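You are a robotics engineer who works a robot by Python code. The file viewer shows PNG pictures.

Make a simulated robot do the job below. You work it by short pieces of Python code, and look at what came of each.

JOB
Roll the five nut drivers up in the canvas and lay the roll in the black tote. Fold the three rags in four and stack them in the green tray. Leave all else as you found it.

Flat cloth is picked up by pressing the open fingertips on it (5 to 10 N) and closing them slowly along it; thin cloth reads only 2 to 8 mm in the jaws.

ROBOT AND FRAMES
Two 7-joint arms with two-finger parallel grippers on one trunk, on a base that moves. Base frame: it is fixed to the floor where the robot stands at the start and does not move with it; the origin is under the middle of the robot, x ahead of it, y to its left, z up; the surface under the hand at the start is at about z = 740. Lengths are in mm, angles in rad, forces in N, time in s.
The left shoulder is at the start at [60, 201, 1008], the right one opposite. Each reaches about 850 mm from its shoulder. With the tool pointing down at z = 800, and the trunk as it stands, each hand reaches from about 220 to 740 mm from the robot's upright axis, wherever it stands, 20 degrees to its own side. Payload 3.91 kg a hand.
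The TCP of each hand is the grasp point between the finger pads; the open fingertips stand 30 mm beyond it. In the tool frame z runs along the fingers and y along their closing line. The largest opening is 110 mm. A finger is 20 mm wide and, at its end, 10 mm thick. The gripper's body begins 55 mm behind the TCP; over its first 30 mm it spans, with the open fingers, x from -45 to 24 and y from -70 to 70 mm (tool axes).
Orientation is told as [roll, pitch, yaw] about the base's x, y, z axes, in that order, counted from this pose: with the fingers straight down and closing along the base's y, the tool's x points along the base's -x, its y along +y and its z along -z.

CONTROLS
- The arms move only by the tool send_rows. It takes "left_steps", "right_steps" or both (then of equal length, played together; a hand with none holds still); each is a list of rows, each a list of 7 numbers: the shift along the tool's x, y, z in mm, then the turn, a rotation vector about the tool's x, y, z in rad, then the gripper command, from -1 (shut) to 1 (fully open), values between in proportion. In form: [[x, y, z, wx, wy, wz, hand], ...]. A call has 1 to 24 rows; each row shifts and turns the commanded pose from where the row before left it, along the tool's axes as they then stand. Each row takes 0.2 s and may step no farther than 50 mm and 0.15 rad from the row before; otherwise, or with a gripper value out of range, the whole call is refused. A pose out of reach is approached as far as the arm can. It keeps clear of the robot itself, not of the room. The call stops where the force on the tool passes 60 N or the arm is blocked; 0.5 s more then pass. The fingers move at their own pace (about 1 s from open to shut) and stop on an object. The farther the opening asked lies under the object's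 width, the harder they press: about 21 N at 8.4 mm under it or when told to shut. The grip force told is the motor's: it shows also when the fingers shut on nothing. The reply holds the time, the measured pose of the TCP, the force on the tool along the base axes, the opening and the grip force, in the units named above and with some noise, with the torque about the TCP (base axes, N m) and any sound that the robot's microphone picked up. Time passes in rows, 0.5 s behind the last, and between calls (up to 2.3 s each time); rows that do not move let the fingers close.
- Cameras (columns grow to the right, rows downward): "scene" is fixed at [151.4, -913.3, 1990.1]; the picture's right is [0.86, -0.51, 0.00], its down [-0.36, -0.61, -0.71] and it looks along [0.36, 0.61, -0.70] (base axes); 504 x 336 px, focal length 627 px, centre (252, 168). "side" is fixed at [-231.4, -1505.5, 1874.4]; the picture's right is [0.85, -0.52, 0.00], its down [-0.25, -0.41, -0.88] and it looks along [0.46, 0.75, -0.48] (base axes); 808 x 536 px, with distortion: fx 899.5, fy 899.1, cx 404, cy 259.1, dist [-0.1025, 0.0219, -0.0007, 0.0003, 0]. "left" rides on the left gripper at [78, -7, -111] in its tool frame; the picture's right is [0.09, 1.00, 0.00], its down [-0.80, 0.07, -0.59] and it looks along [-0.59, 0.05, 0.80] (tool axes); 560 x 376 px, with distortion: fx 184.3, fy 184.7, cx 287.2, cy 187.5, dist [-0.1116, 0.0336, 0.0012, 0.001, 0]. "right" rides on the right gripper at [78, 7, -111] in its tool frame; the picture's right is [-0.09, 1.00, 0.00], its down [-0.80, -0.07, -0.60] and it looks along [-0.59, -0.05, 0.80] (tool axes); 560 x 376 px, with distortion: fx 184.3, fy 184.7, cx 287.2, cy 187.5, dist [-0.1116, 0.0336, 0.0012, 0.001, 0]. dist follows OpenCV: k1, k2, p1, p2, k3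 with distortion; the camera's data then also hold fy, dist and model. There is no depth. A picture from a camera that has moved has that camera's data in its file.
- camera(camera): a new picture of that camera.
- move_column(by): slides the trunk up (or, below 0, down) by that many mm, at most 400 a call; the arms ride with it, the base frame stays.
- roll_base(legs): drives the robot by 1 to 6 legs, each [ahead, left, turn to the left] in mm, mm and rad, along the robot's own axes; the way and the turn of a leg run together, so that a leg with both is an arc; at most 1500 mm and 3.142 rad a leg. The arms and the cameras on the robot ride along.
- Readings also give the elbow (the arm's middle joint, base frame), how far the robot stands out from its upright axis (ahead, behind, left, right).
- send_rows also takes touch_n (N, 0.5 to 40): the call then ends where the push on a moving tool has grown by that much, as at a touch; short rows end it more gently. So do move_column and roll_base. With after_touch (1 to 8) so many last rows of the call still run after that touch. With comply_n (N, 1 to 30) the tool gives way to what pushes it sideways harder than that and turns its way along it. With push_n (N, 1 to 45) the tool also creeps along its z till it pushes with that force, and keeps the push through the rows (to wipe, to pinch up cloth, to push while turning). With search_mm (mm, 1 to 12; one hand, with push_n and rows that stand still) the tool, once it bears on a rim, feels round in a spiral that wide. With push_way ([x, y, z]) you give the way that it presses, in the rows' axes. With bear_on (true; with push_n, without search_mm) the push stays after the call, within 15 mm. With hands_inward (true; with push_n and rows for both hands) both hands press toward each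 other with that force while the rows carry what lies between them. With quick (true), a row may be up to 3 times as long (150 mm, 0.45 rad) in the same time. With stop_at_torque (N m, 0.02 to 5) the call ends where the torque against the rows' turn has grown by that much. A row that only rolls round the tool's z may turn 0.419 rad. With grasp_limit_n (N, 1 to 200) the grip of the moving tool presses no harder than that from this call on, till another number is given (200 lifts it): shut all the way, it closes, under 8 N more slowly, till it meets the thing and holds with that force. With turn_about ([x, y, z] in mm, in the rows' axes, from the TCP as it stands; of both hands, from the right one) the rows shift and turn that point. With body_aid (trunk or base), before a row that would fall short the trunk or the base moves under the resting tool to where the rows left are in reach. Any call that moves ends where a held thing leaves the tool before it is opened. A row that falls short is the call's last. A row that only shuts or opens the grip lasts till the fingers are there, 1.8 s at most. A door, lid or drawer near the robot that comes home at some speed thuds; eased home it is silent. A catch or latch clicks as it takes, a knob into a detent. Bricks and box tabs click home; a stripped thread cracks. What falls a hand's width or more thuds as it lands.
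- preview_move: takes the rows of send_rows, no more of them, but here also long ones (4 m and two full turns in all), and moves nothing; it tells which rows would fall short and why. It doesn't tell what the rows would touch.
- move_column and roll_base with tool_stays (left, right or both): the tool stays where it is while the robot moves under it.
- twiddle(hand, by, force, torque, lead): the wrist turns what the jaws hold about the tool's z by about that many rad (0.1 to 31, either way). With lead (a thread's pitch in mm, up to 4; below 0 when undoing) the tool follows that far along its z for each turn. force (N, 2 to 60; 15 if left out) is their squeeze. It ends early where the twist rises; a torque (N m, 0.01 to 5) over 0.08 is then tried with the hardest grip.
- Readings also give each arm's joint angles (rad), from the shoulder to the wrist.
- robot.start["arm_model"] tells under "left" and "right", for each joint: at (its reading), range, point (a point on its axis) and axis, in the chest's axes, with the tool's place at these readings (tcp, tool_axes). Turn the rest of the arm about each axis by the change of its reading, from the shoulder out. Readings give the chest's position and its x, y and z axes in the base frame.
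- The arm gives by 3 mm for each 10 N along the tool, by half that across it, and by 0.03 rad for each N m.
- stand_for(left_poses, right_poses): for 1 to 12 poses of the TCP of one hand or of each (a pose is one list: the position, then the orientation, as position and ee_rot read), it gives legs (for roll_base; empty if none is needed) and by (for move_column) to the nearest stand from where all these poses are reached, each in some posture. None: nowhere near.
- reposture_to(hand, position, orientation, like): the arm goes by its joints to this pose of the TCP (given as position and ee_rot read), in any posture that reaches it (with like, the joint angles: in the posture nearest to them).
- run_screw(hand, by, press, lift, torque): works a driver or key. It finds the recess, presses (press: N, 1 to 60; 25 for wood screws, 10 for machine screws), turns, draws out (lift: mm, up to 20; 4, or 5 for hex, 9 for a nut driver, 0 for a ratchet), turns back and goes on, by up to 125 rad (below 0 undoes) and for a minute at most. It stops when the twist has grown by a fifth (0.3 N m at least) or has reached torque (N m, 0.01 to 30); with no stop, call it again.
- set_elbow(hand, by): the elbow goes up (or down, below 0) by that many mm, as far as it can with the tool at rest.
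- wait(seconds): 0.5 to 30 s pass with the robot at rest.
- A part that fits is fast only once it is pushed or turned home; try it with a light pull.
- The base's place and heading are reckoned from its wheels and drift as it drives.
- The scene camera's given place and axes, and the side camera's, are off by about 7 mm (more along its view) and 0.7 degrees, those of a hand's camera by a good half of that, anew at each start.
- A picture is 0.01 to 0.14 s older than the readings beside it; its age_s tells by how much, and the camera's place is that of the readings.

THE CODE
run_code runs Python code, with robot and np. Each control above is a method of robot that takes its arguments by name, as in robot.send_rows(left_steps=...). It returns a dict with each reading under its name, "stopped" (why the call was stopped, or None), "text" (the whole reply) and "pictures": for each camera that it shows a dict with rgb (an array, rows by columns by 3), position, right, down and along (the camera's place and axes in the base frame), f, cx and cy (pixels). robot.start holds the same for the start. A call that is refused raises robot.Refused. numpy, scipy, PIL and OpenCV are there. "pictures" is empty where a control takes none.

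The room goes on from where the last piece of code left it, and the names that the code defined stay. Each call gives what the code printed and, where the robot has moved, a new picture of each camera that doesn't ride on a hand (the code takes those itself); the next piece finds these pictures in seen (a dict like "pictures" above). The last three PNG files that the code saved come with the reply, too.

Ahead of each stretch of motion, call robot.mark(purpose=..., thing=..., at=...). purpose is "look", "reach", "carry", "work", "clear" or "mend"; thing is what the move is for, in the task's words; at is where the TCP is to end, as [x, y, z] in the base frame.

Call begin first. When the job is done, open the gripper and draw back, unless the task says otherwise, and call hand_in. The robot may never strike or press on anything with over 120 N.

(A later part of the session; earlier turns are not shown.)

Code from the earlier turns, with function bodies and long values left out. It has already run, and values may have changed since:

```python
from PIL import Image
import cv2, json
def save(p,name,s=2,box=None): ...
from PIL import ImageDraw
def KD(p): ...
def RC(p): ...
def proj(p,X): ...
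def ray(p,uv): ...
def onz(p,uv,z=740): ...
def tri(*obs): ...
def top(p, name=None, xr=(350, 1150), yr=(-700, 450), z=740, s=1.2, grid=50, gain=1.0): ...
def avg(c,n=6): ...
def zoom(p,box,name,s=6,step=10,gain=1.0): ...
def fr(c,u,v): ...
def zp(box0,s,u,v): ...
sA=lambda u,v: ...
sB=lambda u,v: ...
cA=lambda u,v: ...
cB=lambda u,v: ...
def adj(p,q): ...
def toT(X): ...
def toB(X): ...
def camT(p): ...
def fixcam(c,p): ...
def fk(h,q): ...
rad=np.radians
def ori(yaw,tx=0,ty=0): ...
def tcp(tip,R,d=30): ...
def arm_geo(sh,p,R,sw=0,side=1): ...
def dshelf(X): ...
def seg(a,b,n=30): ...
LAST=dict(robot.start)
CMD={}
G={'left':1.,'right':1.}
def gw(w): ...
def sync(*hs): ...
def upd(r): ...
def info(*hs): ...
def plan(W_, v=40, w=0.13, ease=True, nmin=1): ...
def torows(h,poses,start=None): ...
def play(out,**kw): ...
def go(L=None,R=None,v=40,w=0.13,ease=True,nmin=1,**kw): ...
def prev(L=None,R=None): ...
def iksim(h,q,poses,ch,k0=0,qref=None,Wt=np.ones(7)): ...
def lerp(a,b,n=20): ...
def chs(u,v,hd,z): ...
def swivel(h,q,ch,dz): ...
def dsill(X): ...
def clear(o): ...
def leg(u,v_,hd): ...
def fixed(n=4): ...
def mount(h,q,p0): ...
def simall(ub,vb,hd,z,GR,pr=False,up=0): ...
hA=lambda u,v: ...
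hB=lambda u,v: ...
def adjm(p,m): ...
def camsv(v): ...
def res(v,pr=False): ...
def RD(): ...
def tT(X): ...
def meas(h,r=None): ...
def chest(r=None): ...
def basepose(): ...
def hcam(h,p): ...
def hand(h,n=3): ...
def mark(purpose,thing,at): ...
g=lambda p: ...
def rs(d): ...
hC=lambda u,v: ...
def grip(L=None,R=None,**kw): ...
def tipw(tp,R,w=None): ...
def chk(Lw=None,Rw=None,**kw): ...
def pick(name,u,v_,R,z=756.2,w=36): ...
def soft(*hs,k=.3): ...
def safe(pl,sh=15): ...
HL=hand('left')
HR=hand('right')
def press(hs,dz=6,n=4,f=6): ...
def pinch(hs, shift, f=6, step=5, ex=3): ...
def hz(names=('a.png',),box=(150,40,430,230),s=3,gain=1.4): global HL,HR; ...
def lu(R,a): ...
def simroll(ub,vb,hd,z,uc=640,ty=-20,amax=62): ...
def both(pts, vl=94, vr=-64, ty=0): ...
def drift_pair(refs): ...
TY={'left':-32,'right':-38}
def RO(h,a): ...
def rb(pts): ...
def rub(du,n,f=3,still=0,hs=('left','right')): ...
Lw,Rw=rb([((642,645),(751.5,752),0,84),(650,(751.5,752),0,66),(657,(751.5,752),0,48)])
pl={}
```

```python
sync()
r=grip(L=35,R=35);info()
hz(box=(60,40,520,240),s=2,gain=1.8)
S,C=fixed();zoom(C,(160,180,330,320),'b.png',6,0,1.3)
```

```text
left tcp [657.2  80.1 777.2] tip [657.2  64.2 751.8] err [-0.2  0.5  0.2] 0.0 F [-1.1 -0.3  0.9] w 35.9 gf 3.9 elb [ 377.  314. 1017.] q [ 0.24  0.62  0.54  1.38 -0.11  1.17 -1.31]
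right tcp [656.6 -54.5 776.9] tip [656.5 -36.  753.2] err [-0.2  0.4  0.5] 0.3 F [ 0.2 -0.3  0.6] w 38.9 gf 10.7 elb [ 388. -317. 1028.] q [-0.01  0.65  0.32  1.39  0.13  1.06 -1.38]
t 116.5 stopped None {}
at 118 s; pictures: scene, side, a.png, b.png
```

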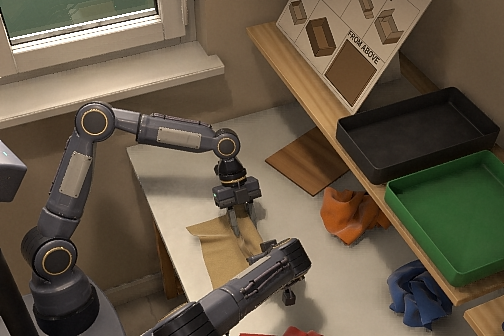

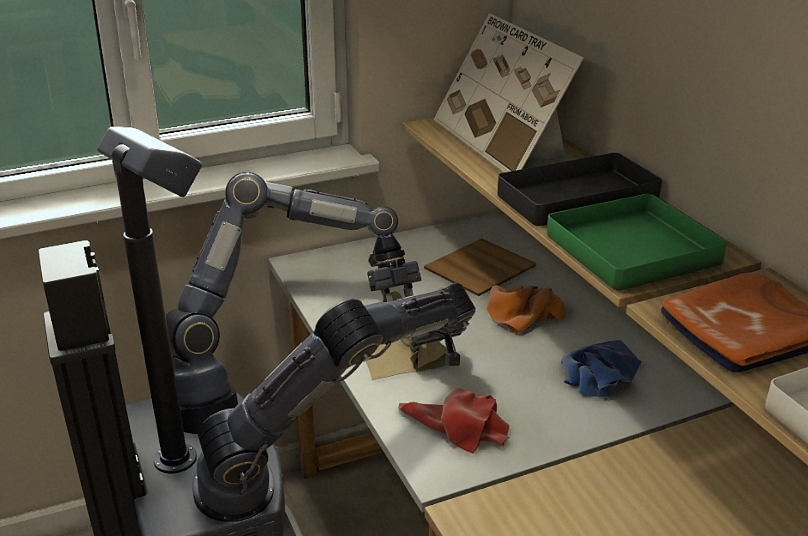

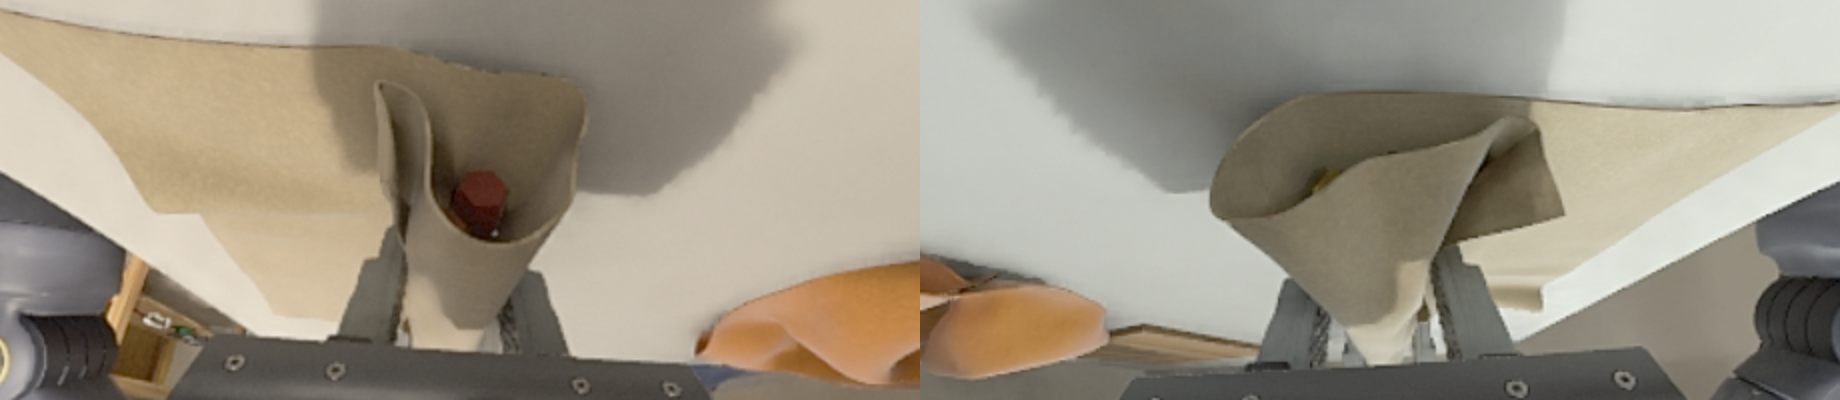

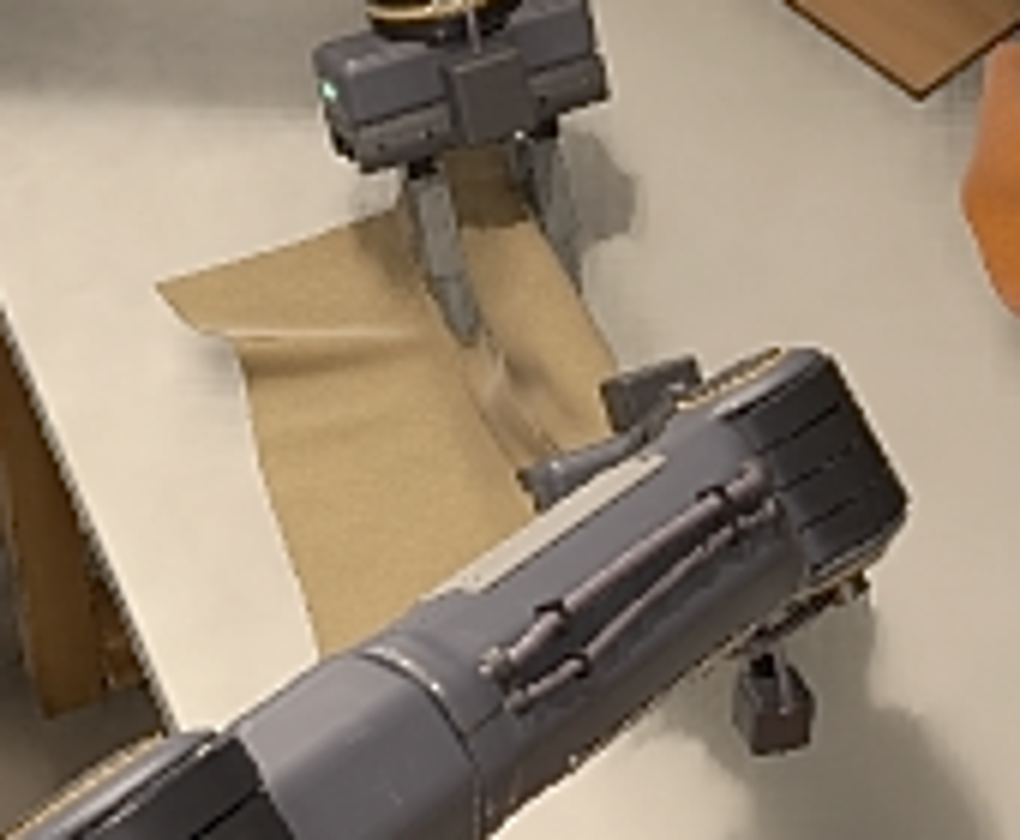

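```python
def sect(p,v_,ur=(520,740),zr=(730,830),s=4,gain=1.8):
    H=int((zr[1]-zr[0])*s);W_=int((ur[1]-ur[0])*s);j,i=np.mgrid[0:H,0:W_]
    uv=proj(p,np.c_[ur[0]+i.ravel()/s,np.full(H*W_,v_),zr[1]-j.ravel()/s]).astype(np.float32)
    im=cv2.remap(p['rgb'],uv[:,0].reshape(H,W_),uv[:,1].reshape(H,W_),cv2.INTER_CUBIC);im=(255*(im/255.)**(1/gain)).astype(np.uint8)
    I=Image.fromarray(im);d=ImageDraw.Draw(I,'RGBA')
    for u in range(ur[0],ur[1],20):d.line([((u-ur[0])*s,0),((u-ur[0])*s,H)],fill=(0,255,255,50));d.text(((u-ur[0])*s+2,2),str(u),fill=(255,255,0,255))
    for z in range(740,zr[1],20):d.line([(0,(zr[1]-z)*s),(W_,(zr[1]-z)*s)],fill=(0,255,255,50));d.text((2,(zr[1]-z)*s),str(z),fill=(255,255,0,255))
    return I
def stack(ims,name,hor=False):
    ims=[Image.fromarray(a) if isinstance(a,np.ndarray) else a for a in ims]
    I=Image.new('RGB',(sum(a.width for a in ims),max(a.height for a in ims)) if hor else (max(a.width for a in ims),sum(a.height for a in ims)));o=0
    for a in ims:I.paste(a,(o,0) if hor else (0,o));o+=a.width if hor else a.height
    I.save(name)
stack([sect(HL,143),sect(HR,-110)],'a.png')
top(C,'b.png',xr=(480,740),yr=(-180,220),z=741,s=2.5,grid=20);top(S,'c.png',xr=(480,740),yr=(-180,220),z=741,s=2.5,grid=20)
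print(HL['position'],HR['position'])
```

```text
[652.18396469 206.24095141 830.25228887] [ 653.81975337 -181.47136339  813.43290998]
at 118 s; pictures: a.png, b.png, c.png
```

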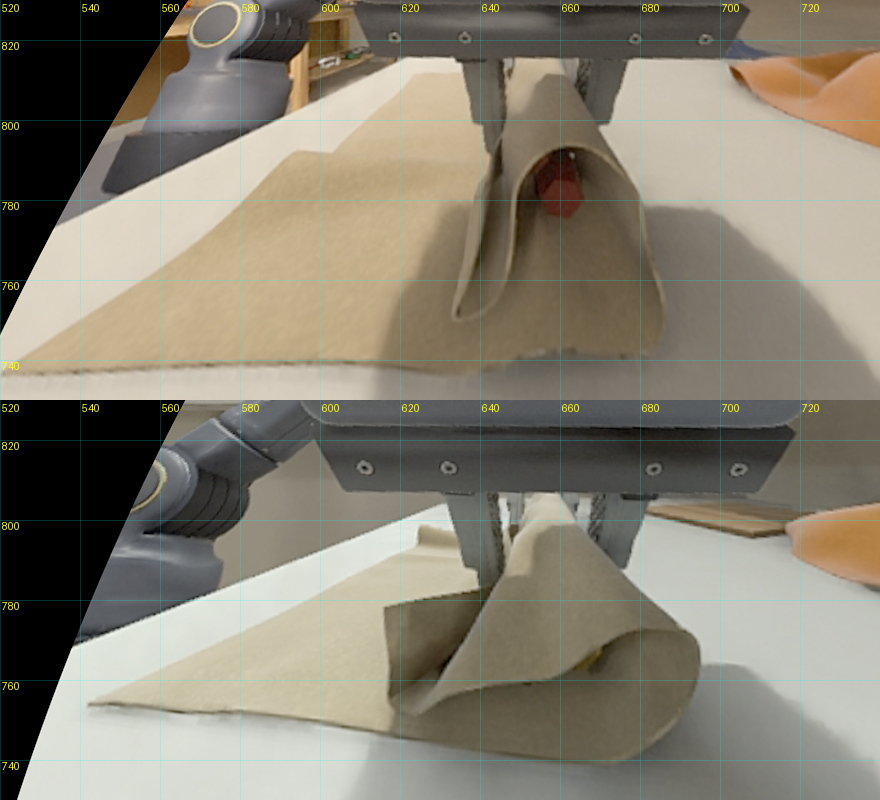

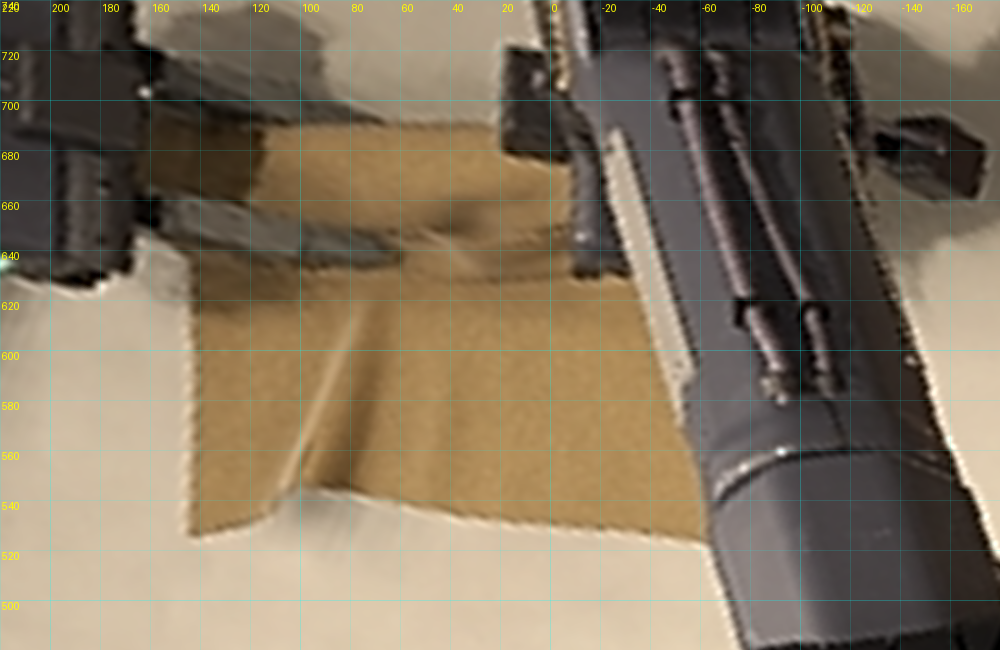

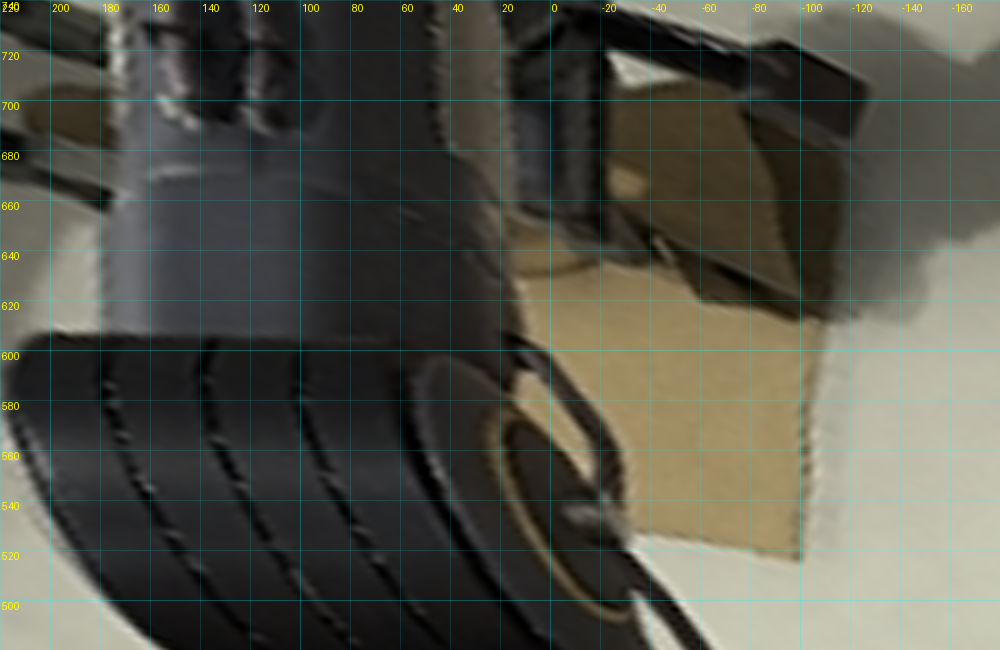

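```python
soft()
def tipz(h,a,w,z0=744.5):
    t=rad(-TY[h]);a=rad(a);s=abs(np.sin(a));c=np.cos(a)
    return z0+max((w/2+10)*s+10*np.sin(t)*c,70*s-(85*np.cos(t)-24*np.sin(t))*c)
def tz(a,w,z0=744.5): return (max(tipz('left',a,w,z0),tipz('right',a,w,z0)),)*2
Lw,Rw=rb([(657+25*a/60,(tz(a,38)[0]+1,tz(a,38)[0]+2),a,None) for a in (15,30,45,60)])
pl=plan({'left':Lw,'right':Rw},v=10,w=.08);safe(pl)
mark('work','canvas roll',Lw[-1][0]);play(pl);info()
def look():
    global S,C
    hz(box=(60,20,520,240),s=2,gain=1.8);S,C=fixed()
    stack([zoom(C,(160,180,330,320),'b.png',5,0,1.3),zoom(S,(330,280,500,420),'b.png',5,0,1.3)],'b.png',True)
    stack([sect(HL,143),sect(HR,-110)],'c.png')
look()
```

```text
left 15 {'shelf': 166, 'elbv': 360, 'sill': 32, 'err': 0, 'elb': [301.0, 360.0, 1036.0], 'q': [0.62, 0.42, 0.85, 2.04, -0.2, -0.1, -1.83]}
right 15 {'shelf': 172, 'elbv': -317, 'sill': 583, 'err': 0, 'elb': [343.0, -387.0, 1025.0], 'q': [0.39, 0.53, 0.78, 1.99, 0.03, -0.15, -2.02]}
STOP stopped in row 4 (left hand): the held thing left the tool; the commanded pose is now the measured one
left tcp [656.9  80.  782.2] tip [662.   64.1 757.3] err [0. 0. 0.] 0.0 F [0.2 0.2 1. ] w 34.3 gf 0.4 elb [ 348.  322. 1033.] q [ 0.28  0.52  0.58  1.53 -0.13  0.95 -1.4 ]
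right tcp [657.4 -54.4 781.2] tip [662.1 -35.9 758. ] err [0. 0. 0.] 0.0 F [ 0.2 -0.3  0.1] w 34.1 gf 0.0 elb [ 365. -326. 1042.] q [ 0.01  0.56  0.35  1.52  0.11  0.84 -1.48]
t 119.6 stopped stopped in row 4 (left hand): the held thing left the tool; the commanded pose is now the measured one {}
at 120 s; pictures: scene, side, a.png, b.png, c.png
```

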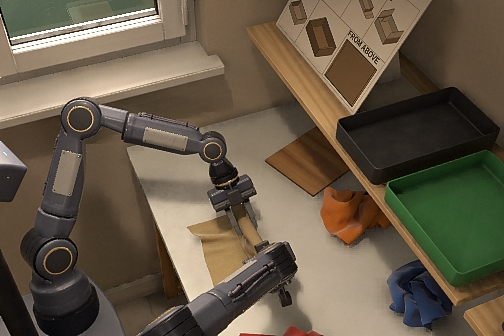

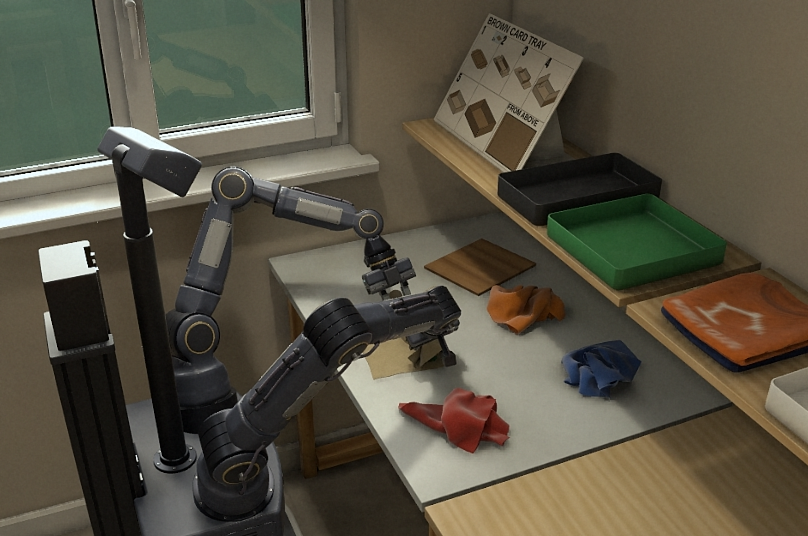

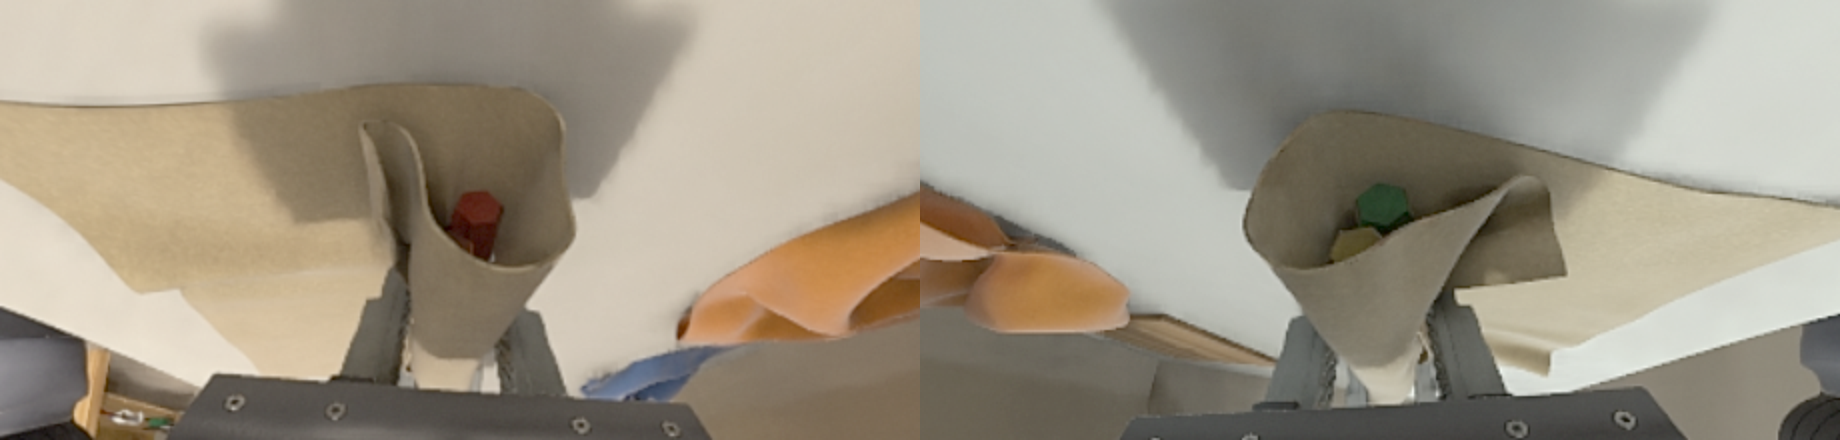

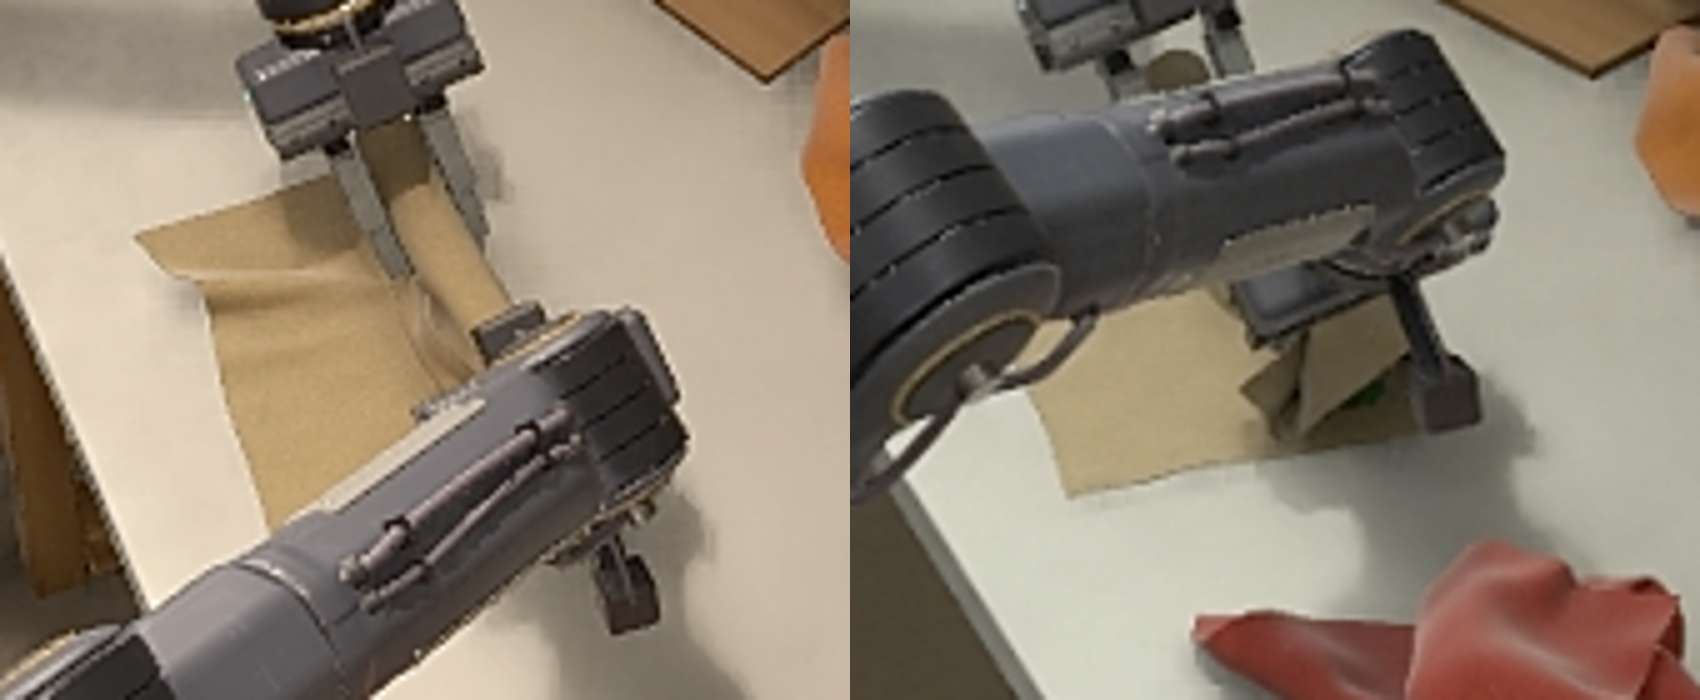

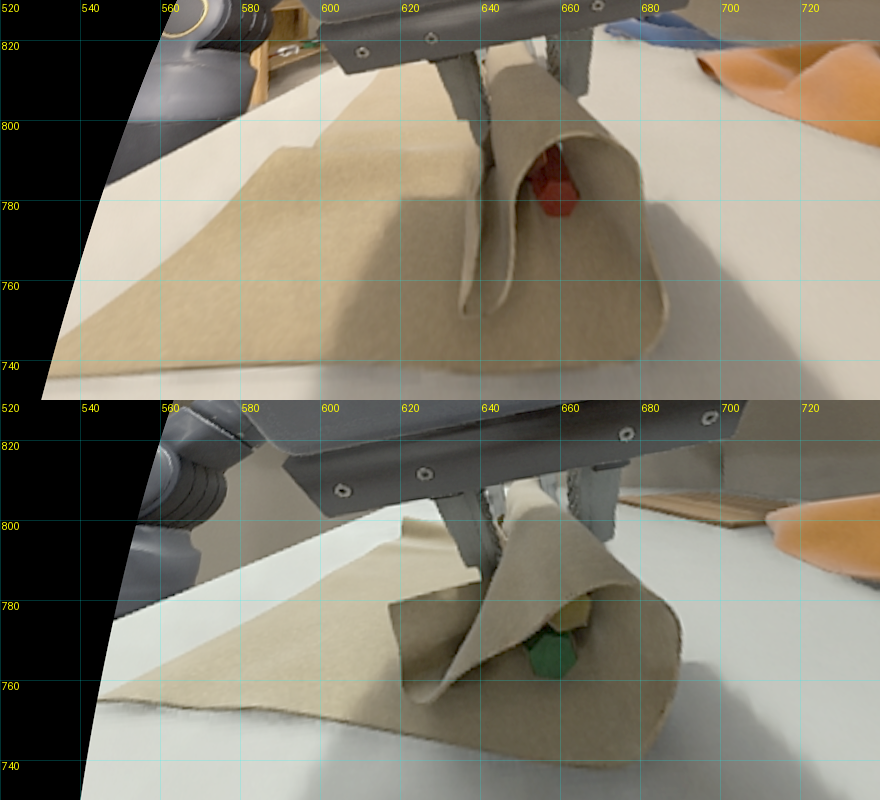

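```python
sync()
Lw,Rw=rb([(657,(750,750.5),0,None)]);mark('mend','canvas roll',Lw[-1][0]);go(Lw,Rw,v=4,w=.06);soft()
G['left']=G['right']=-1.
r=upd(robot.send_rows(left_steps=[[0,0,0,0,0,0,-1]]*5,right_steps=[[0,0,0,0,0,0,-1]]*5,grasp_limit_n=14));info();look()
```

```text
left tcp [657.   79.8 776.9] tip [657.   63.8 751.5] err [-0.2  0.1  0.8] 0.5 F [0.3 0.  5.6] w 33.9 gf 12.8 elb [ 376.  315. 1017.] q [ 0.24  0.62  0.55  1.39 -0.11  1.16 -1.32]
right tcp [656.7 -54.8 774.1] tip [656.8 -36.3 750.5] err [-0.3 -0.1  0.5] 0.1 F [1.5 0.3 2. ] w 28.8 gf 12.2 elb [ 388. -319. 1027.] q [-0.    0.65  0.32  1.39  0.13  1.05 -1.38]
t 122.9 stopped None {}
at 123 s; pictures: scene, side, a.png, b.png, c.png
```

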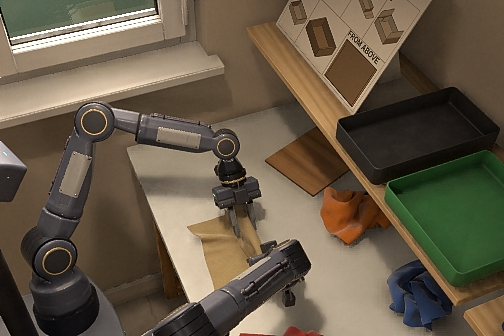

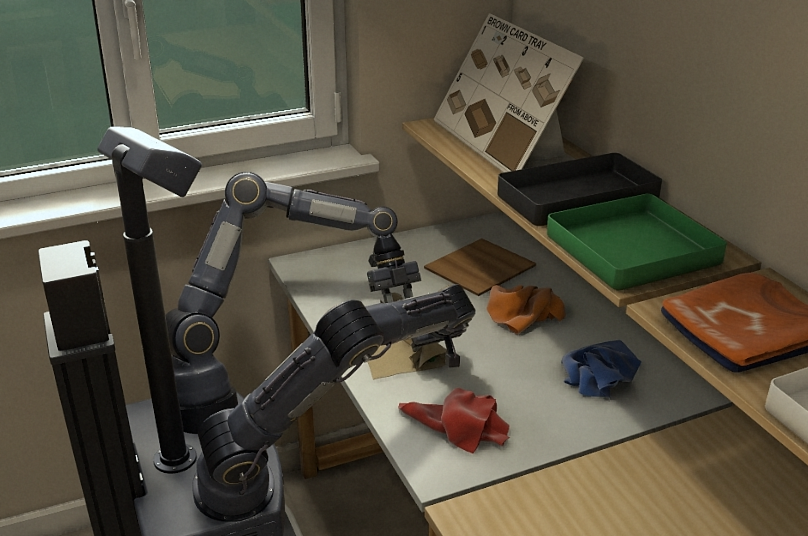

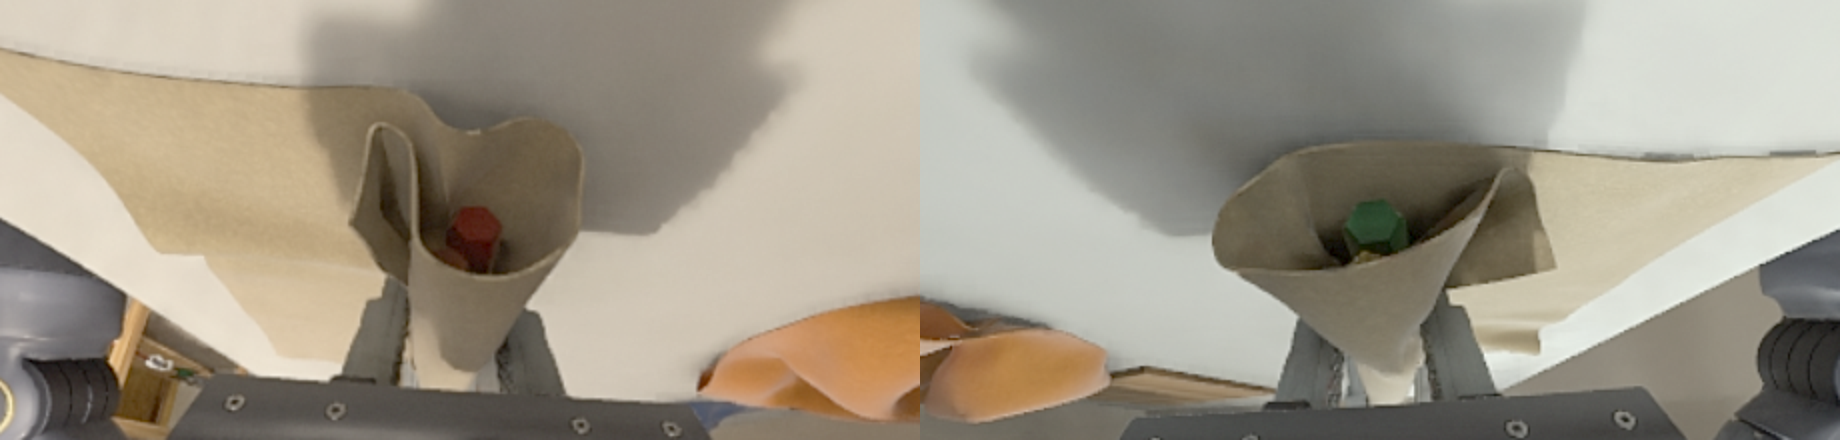

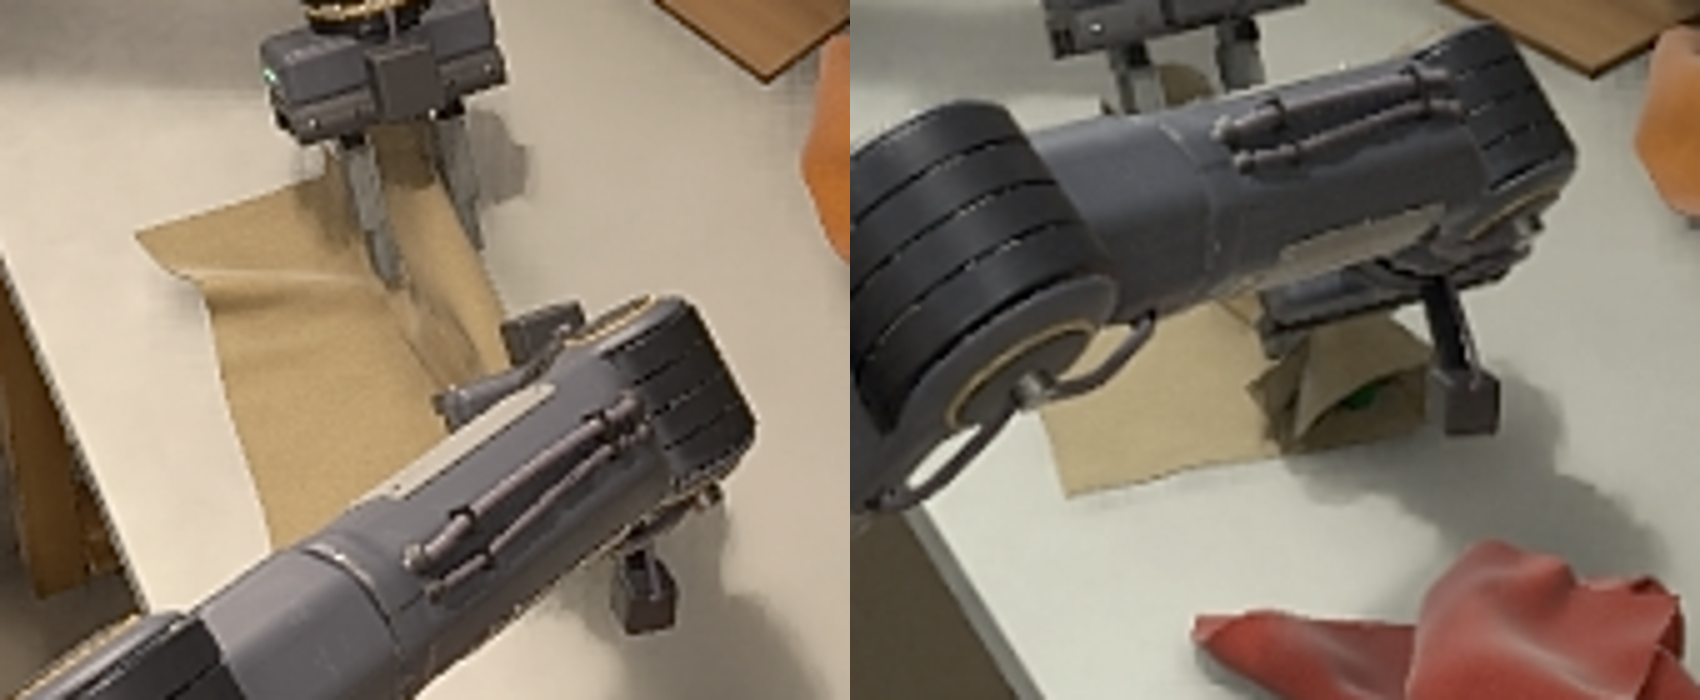

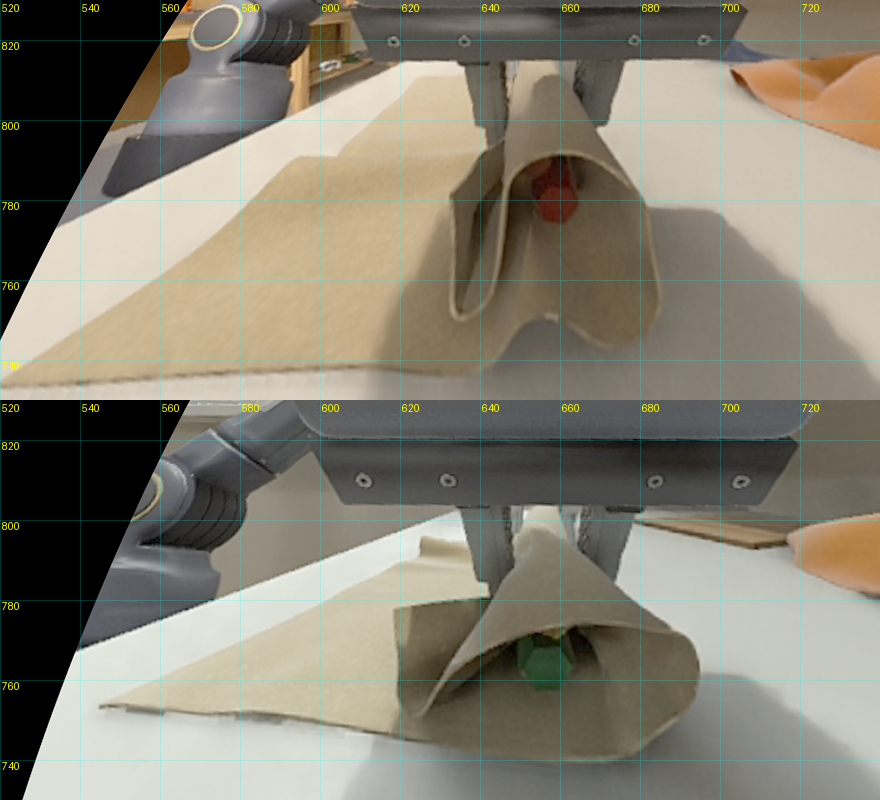

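```python
soft()
Lw,Rw=rb([(657+25*a/60,(tz(a,34,744)[0],tz(a,34,744)[0]),a,None) for a in (15,30,45,60)])
pl=plan({'left':Lw,'right':Rw},v=10,w=.08);safe(pl)
mark('work','canvas roll',Lw[-1][0]);play(pl);info();look()
```

```text
left 15 {'shelf': 167, 'elbv': 360, 'sill': 31, 'err': 0, 'elb': [301.0, 360.0, 1035.0], 'q': [0.62, 0.43, 0.85, 2.05, -0.21, -0.11, -1.83]}
right 15 {'shelf': 174, 'elbv': -318, 'sill': 584, 'err': 0, 'elb': [344.0, -387.0, 1024.0], 'q': [0.39, 0.54, 0.77, 1.99, 0.01, -0.16, -2.02]}
left tcp [660.1  79.9 789.6] tip [682.1  64.  776.7] err [ 0.1 -0.  -1.6] 0.4 F [0.7 0.5 0.7] w 21.8 gf 12.4 elb [ 299.  358. 1037.] q [ 0.61  0.42  0.84  2.05 -0.22 -0.11 -1.81]
right tcp [662.  -54.2 790.8] tip [682.5 -35.7 779. ] err [0.5 0.3 0.5] 0.1 F [ 0.8 -0.1 -0.1] w 22.2 gf 11.8 elb [ 342. -386. 1027.] q [ 0.38  0.53  0.76  2.   -0.02 -0.16 -1.97]
t 126.4 stopped None {}
at 126 s; pictures: scene, side, a.png, b.png, c.png
```

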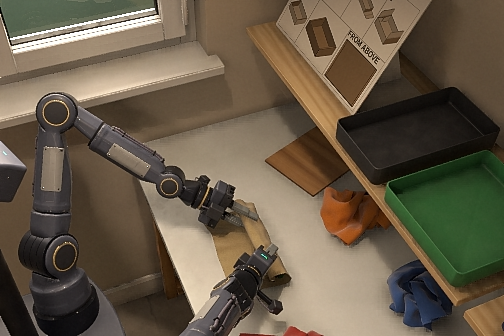

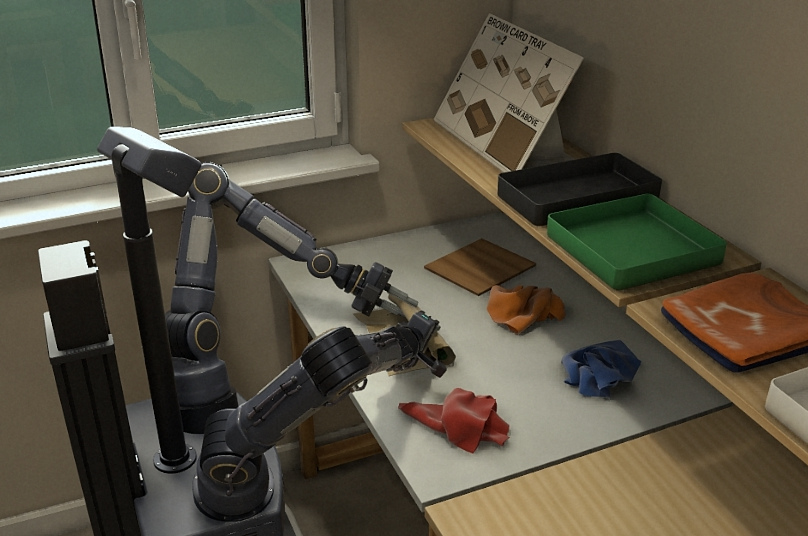

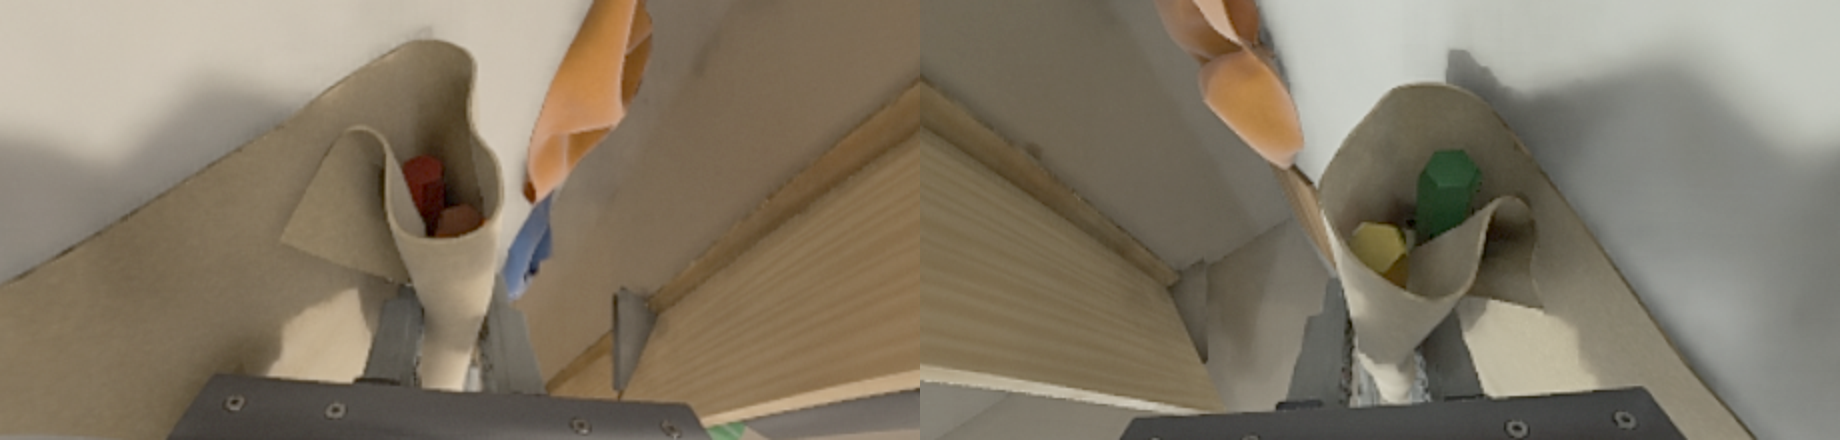

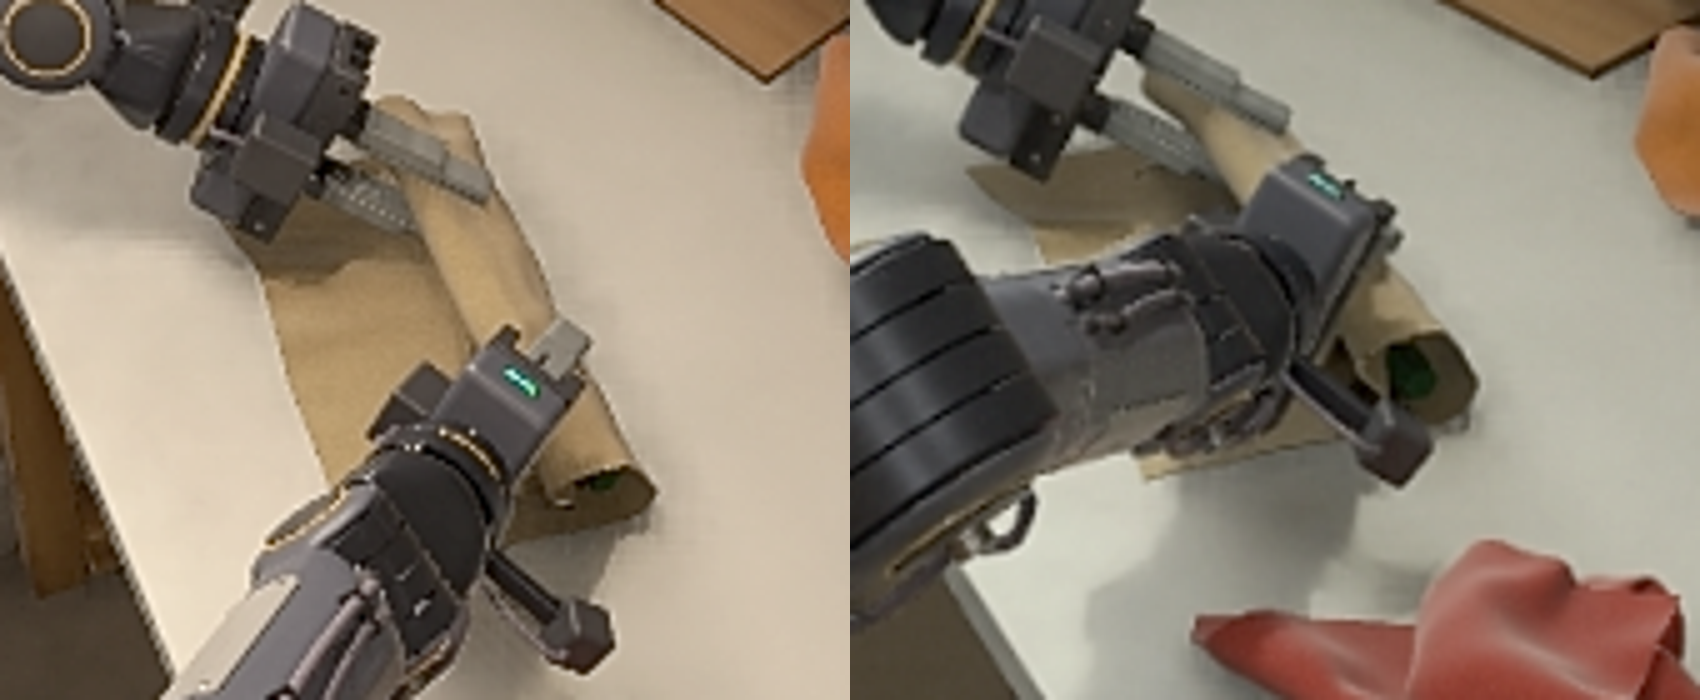

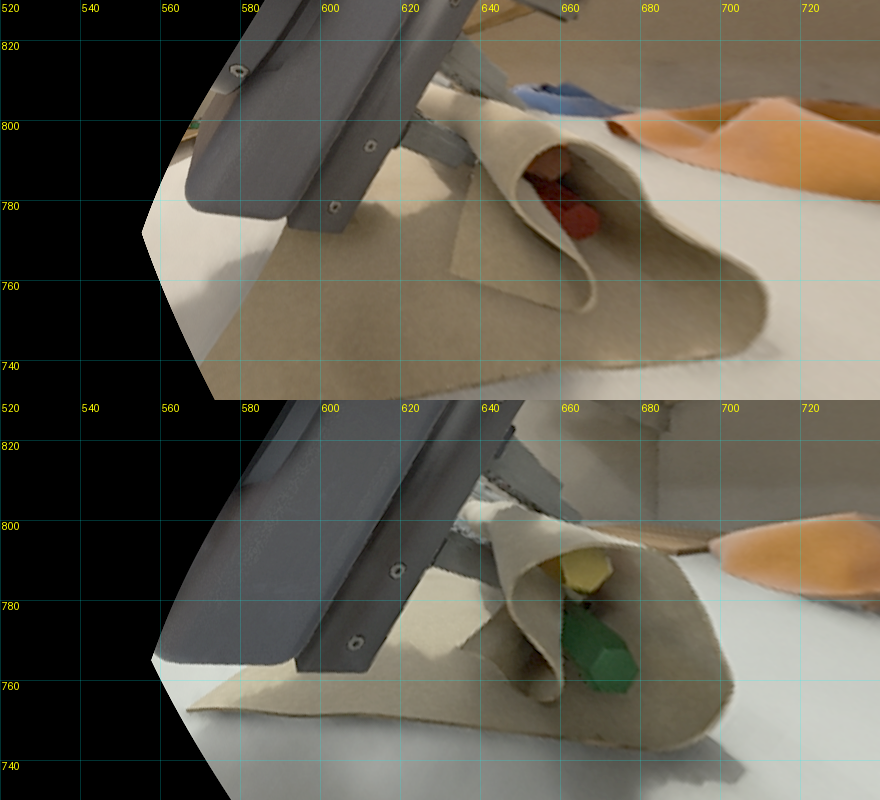

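```python
soft()
Lw,Rw=rb([(676,772,58,None),(671,766,55,None)]);mark('work','canvas roll',Lw[-1][0]);go(Lw,Rw,v=4,w=.05);info();soft()
def slip_out(h,w1=44,back=55):
    p,R=CMD[h];w0=LAST[h+'_width'];y=R[:,1]*np.sign(R[2,1])   # toward the upper finger
    a=[(p+y*(w1-w0)/2*t,R,gw(w0+(w1-w0)*t)) for t in (.33,.67,1,1)]
    play({h:a});return (CMD[h][0]-back*R[:,2],R,w1)
mark('clear','canvas roll',tcp([660,64,800],RO('left',0)))
w0=slip_out('left')
Lw=[w0,tipw([632,92,830],RO('left',30),80),tipw([660,66,812],RO('left',0),106)]
pl=plan({'left':Lw},v=[15,25,25]);safe(pl);play(pl);info();look()
```

```text
left tcp [649.9  80.3 781.1] tip [670.8  64.4 766.5] err [-0.2  0.4  0.5] 0.2 F [1.2 0.2 1.3] w 21.8 gf 11.9 elb [ 295.  354. 1041.] q [ 0.61  0.4   0.83  2.06 -0.19 -0.04 -1.78]
right tcp [651.8 -54.6 779.2] tip [671.1 -36.1 765.6] err [ 0.1 -0.1 -0.4] 0.1 F [ 0.3  0.2 -0.2] w 22.2 gf 12.9 elb [ 338. -382. 1032.] q [ 0.36  0.51  0.73  2.01  0.02 -0.1  -1.94]
t 127.9 stopped None {}
left 13 {'shelf': 139, 'elbv': 376, 'sill': 22, 'err': 0, 'elb': [383.0, 334.0, 1001.0], 'q': [0.34, 0.66, 0.85, 1.24, -0.3, 1.35, -1.14]}
left tcp [660.3  81.3 837.2] tip [660.3  65.3 811.8] err [ 0.3 -0.6 -0.2] 0.2 F [-0.2 -0.4  0.8] w 105.8 gf 0.1 elb [ 381.  334. 1002.] q [ 0.34  0.66  0.86  1.24 -0.29  1.35 -1.14]
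right tcp [651.8 -54.7 779.3] tip [671.2 -36.2 765.8] err [ 0.  -0.1  0.1] 0.1 F [ 0.4  0.2 -0.3] w 22.2 gf 12.8 elb [ 338. -382. 1032.] q [ 0.36  0.51  0.73  2.01  0.02 -0.1  -1.94]
t 132.1 stopped None {}
at 132 s; pictures: scene, side, a.png, b.png, c.png
```

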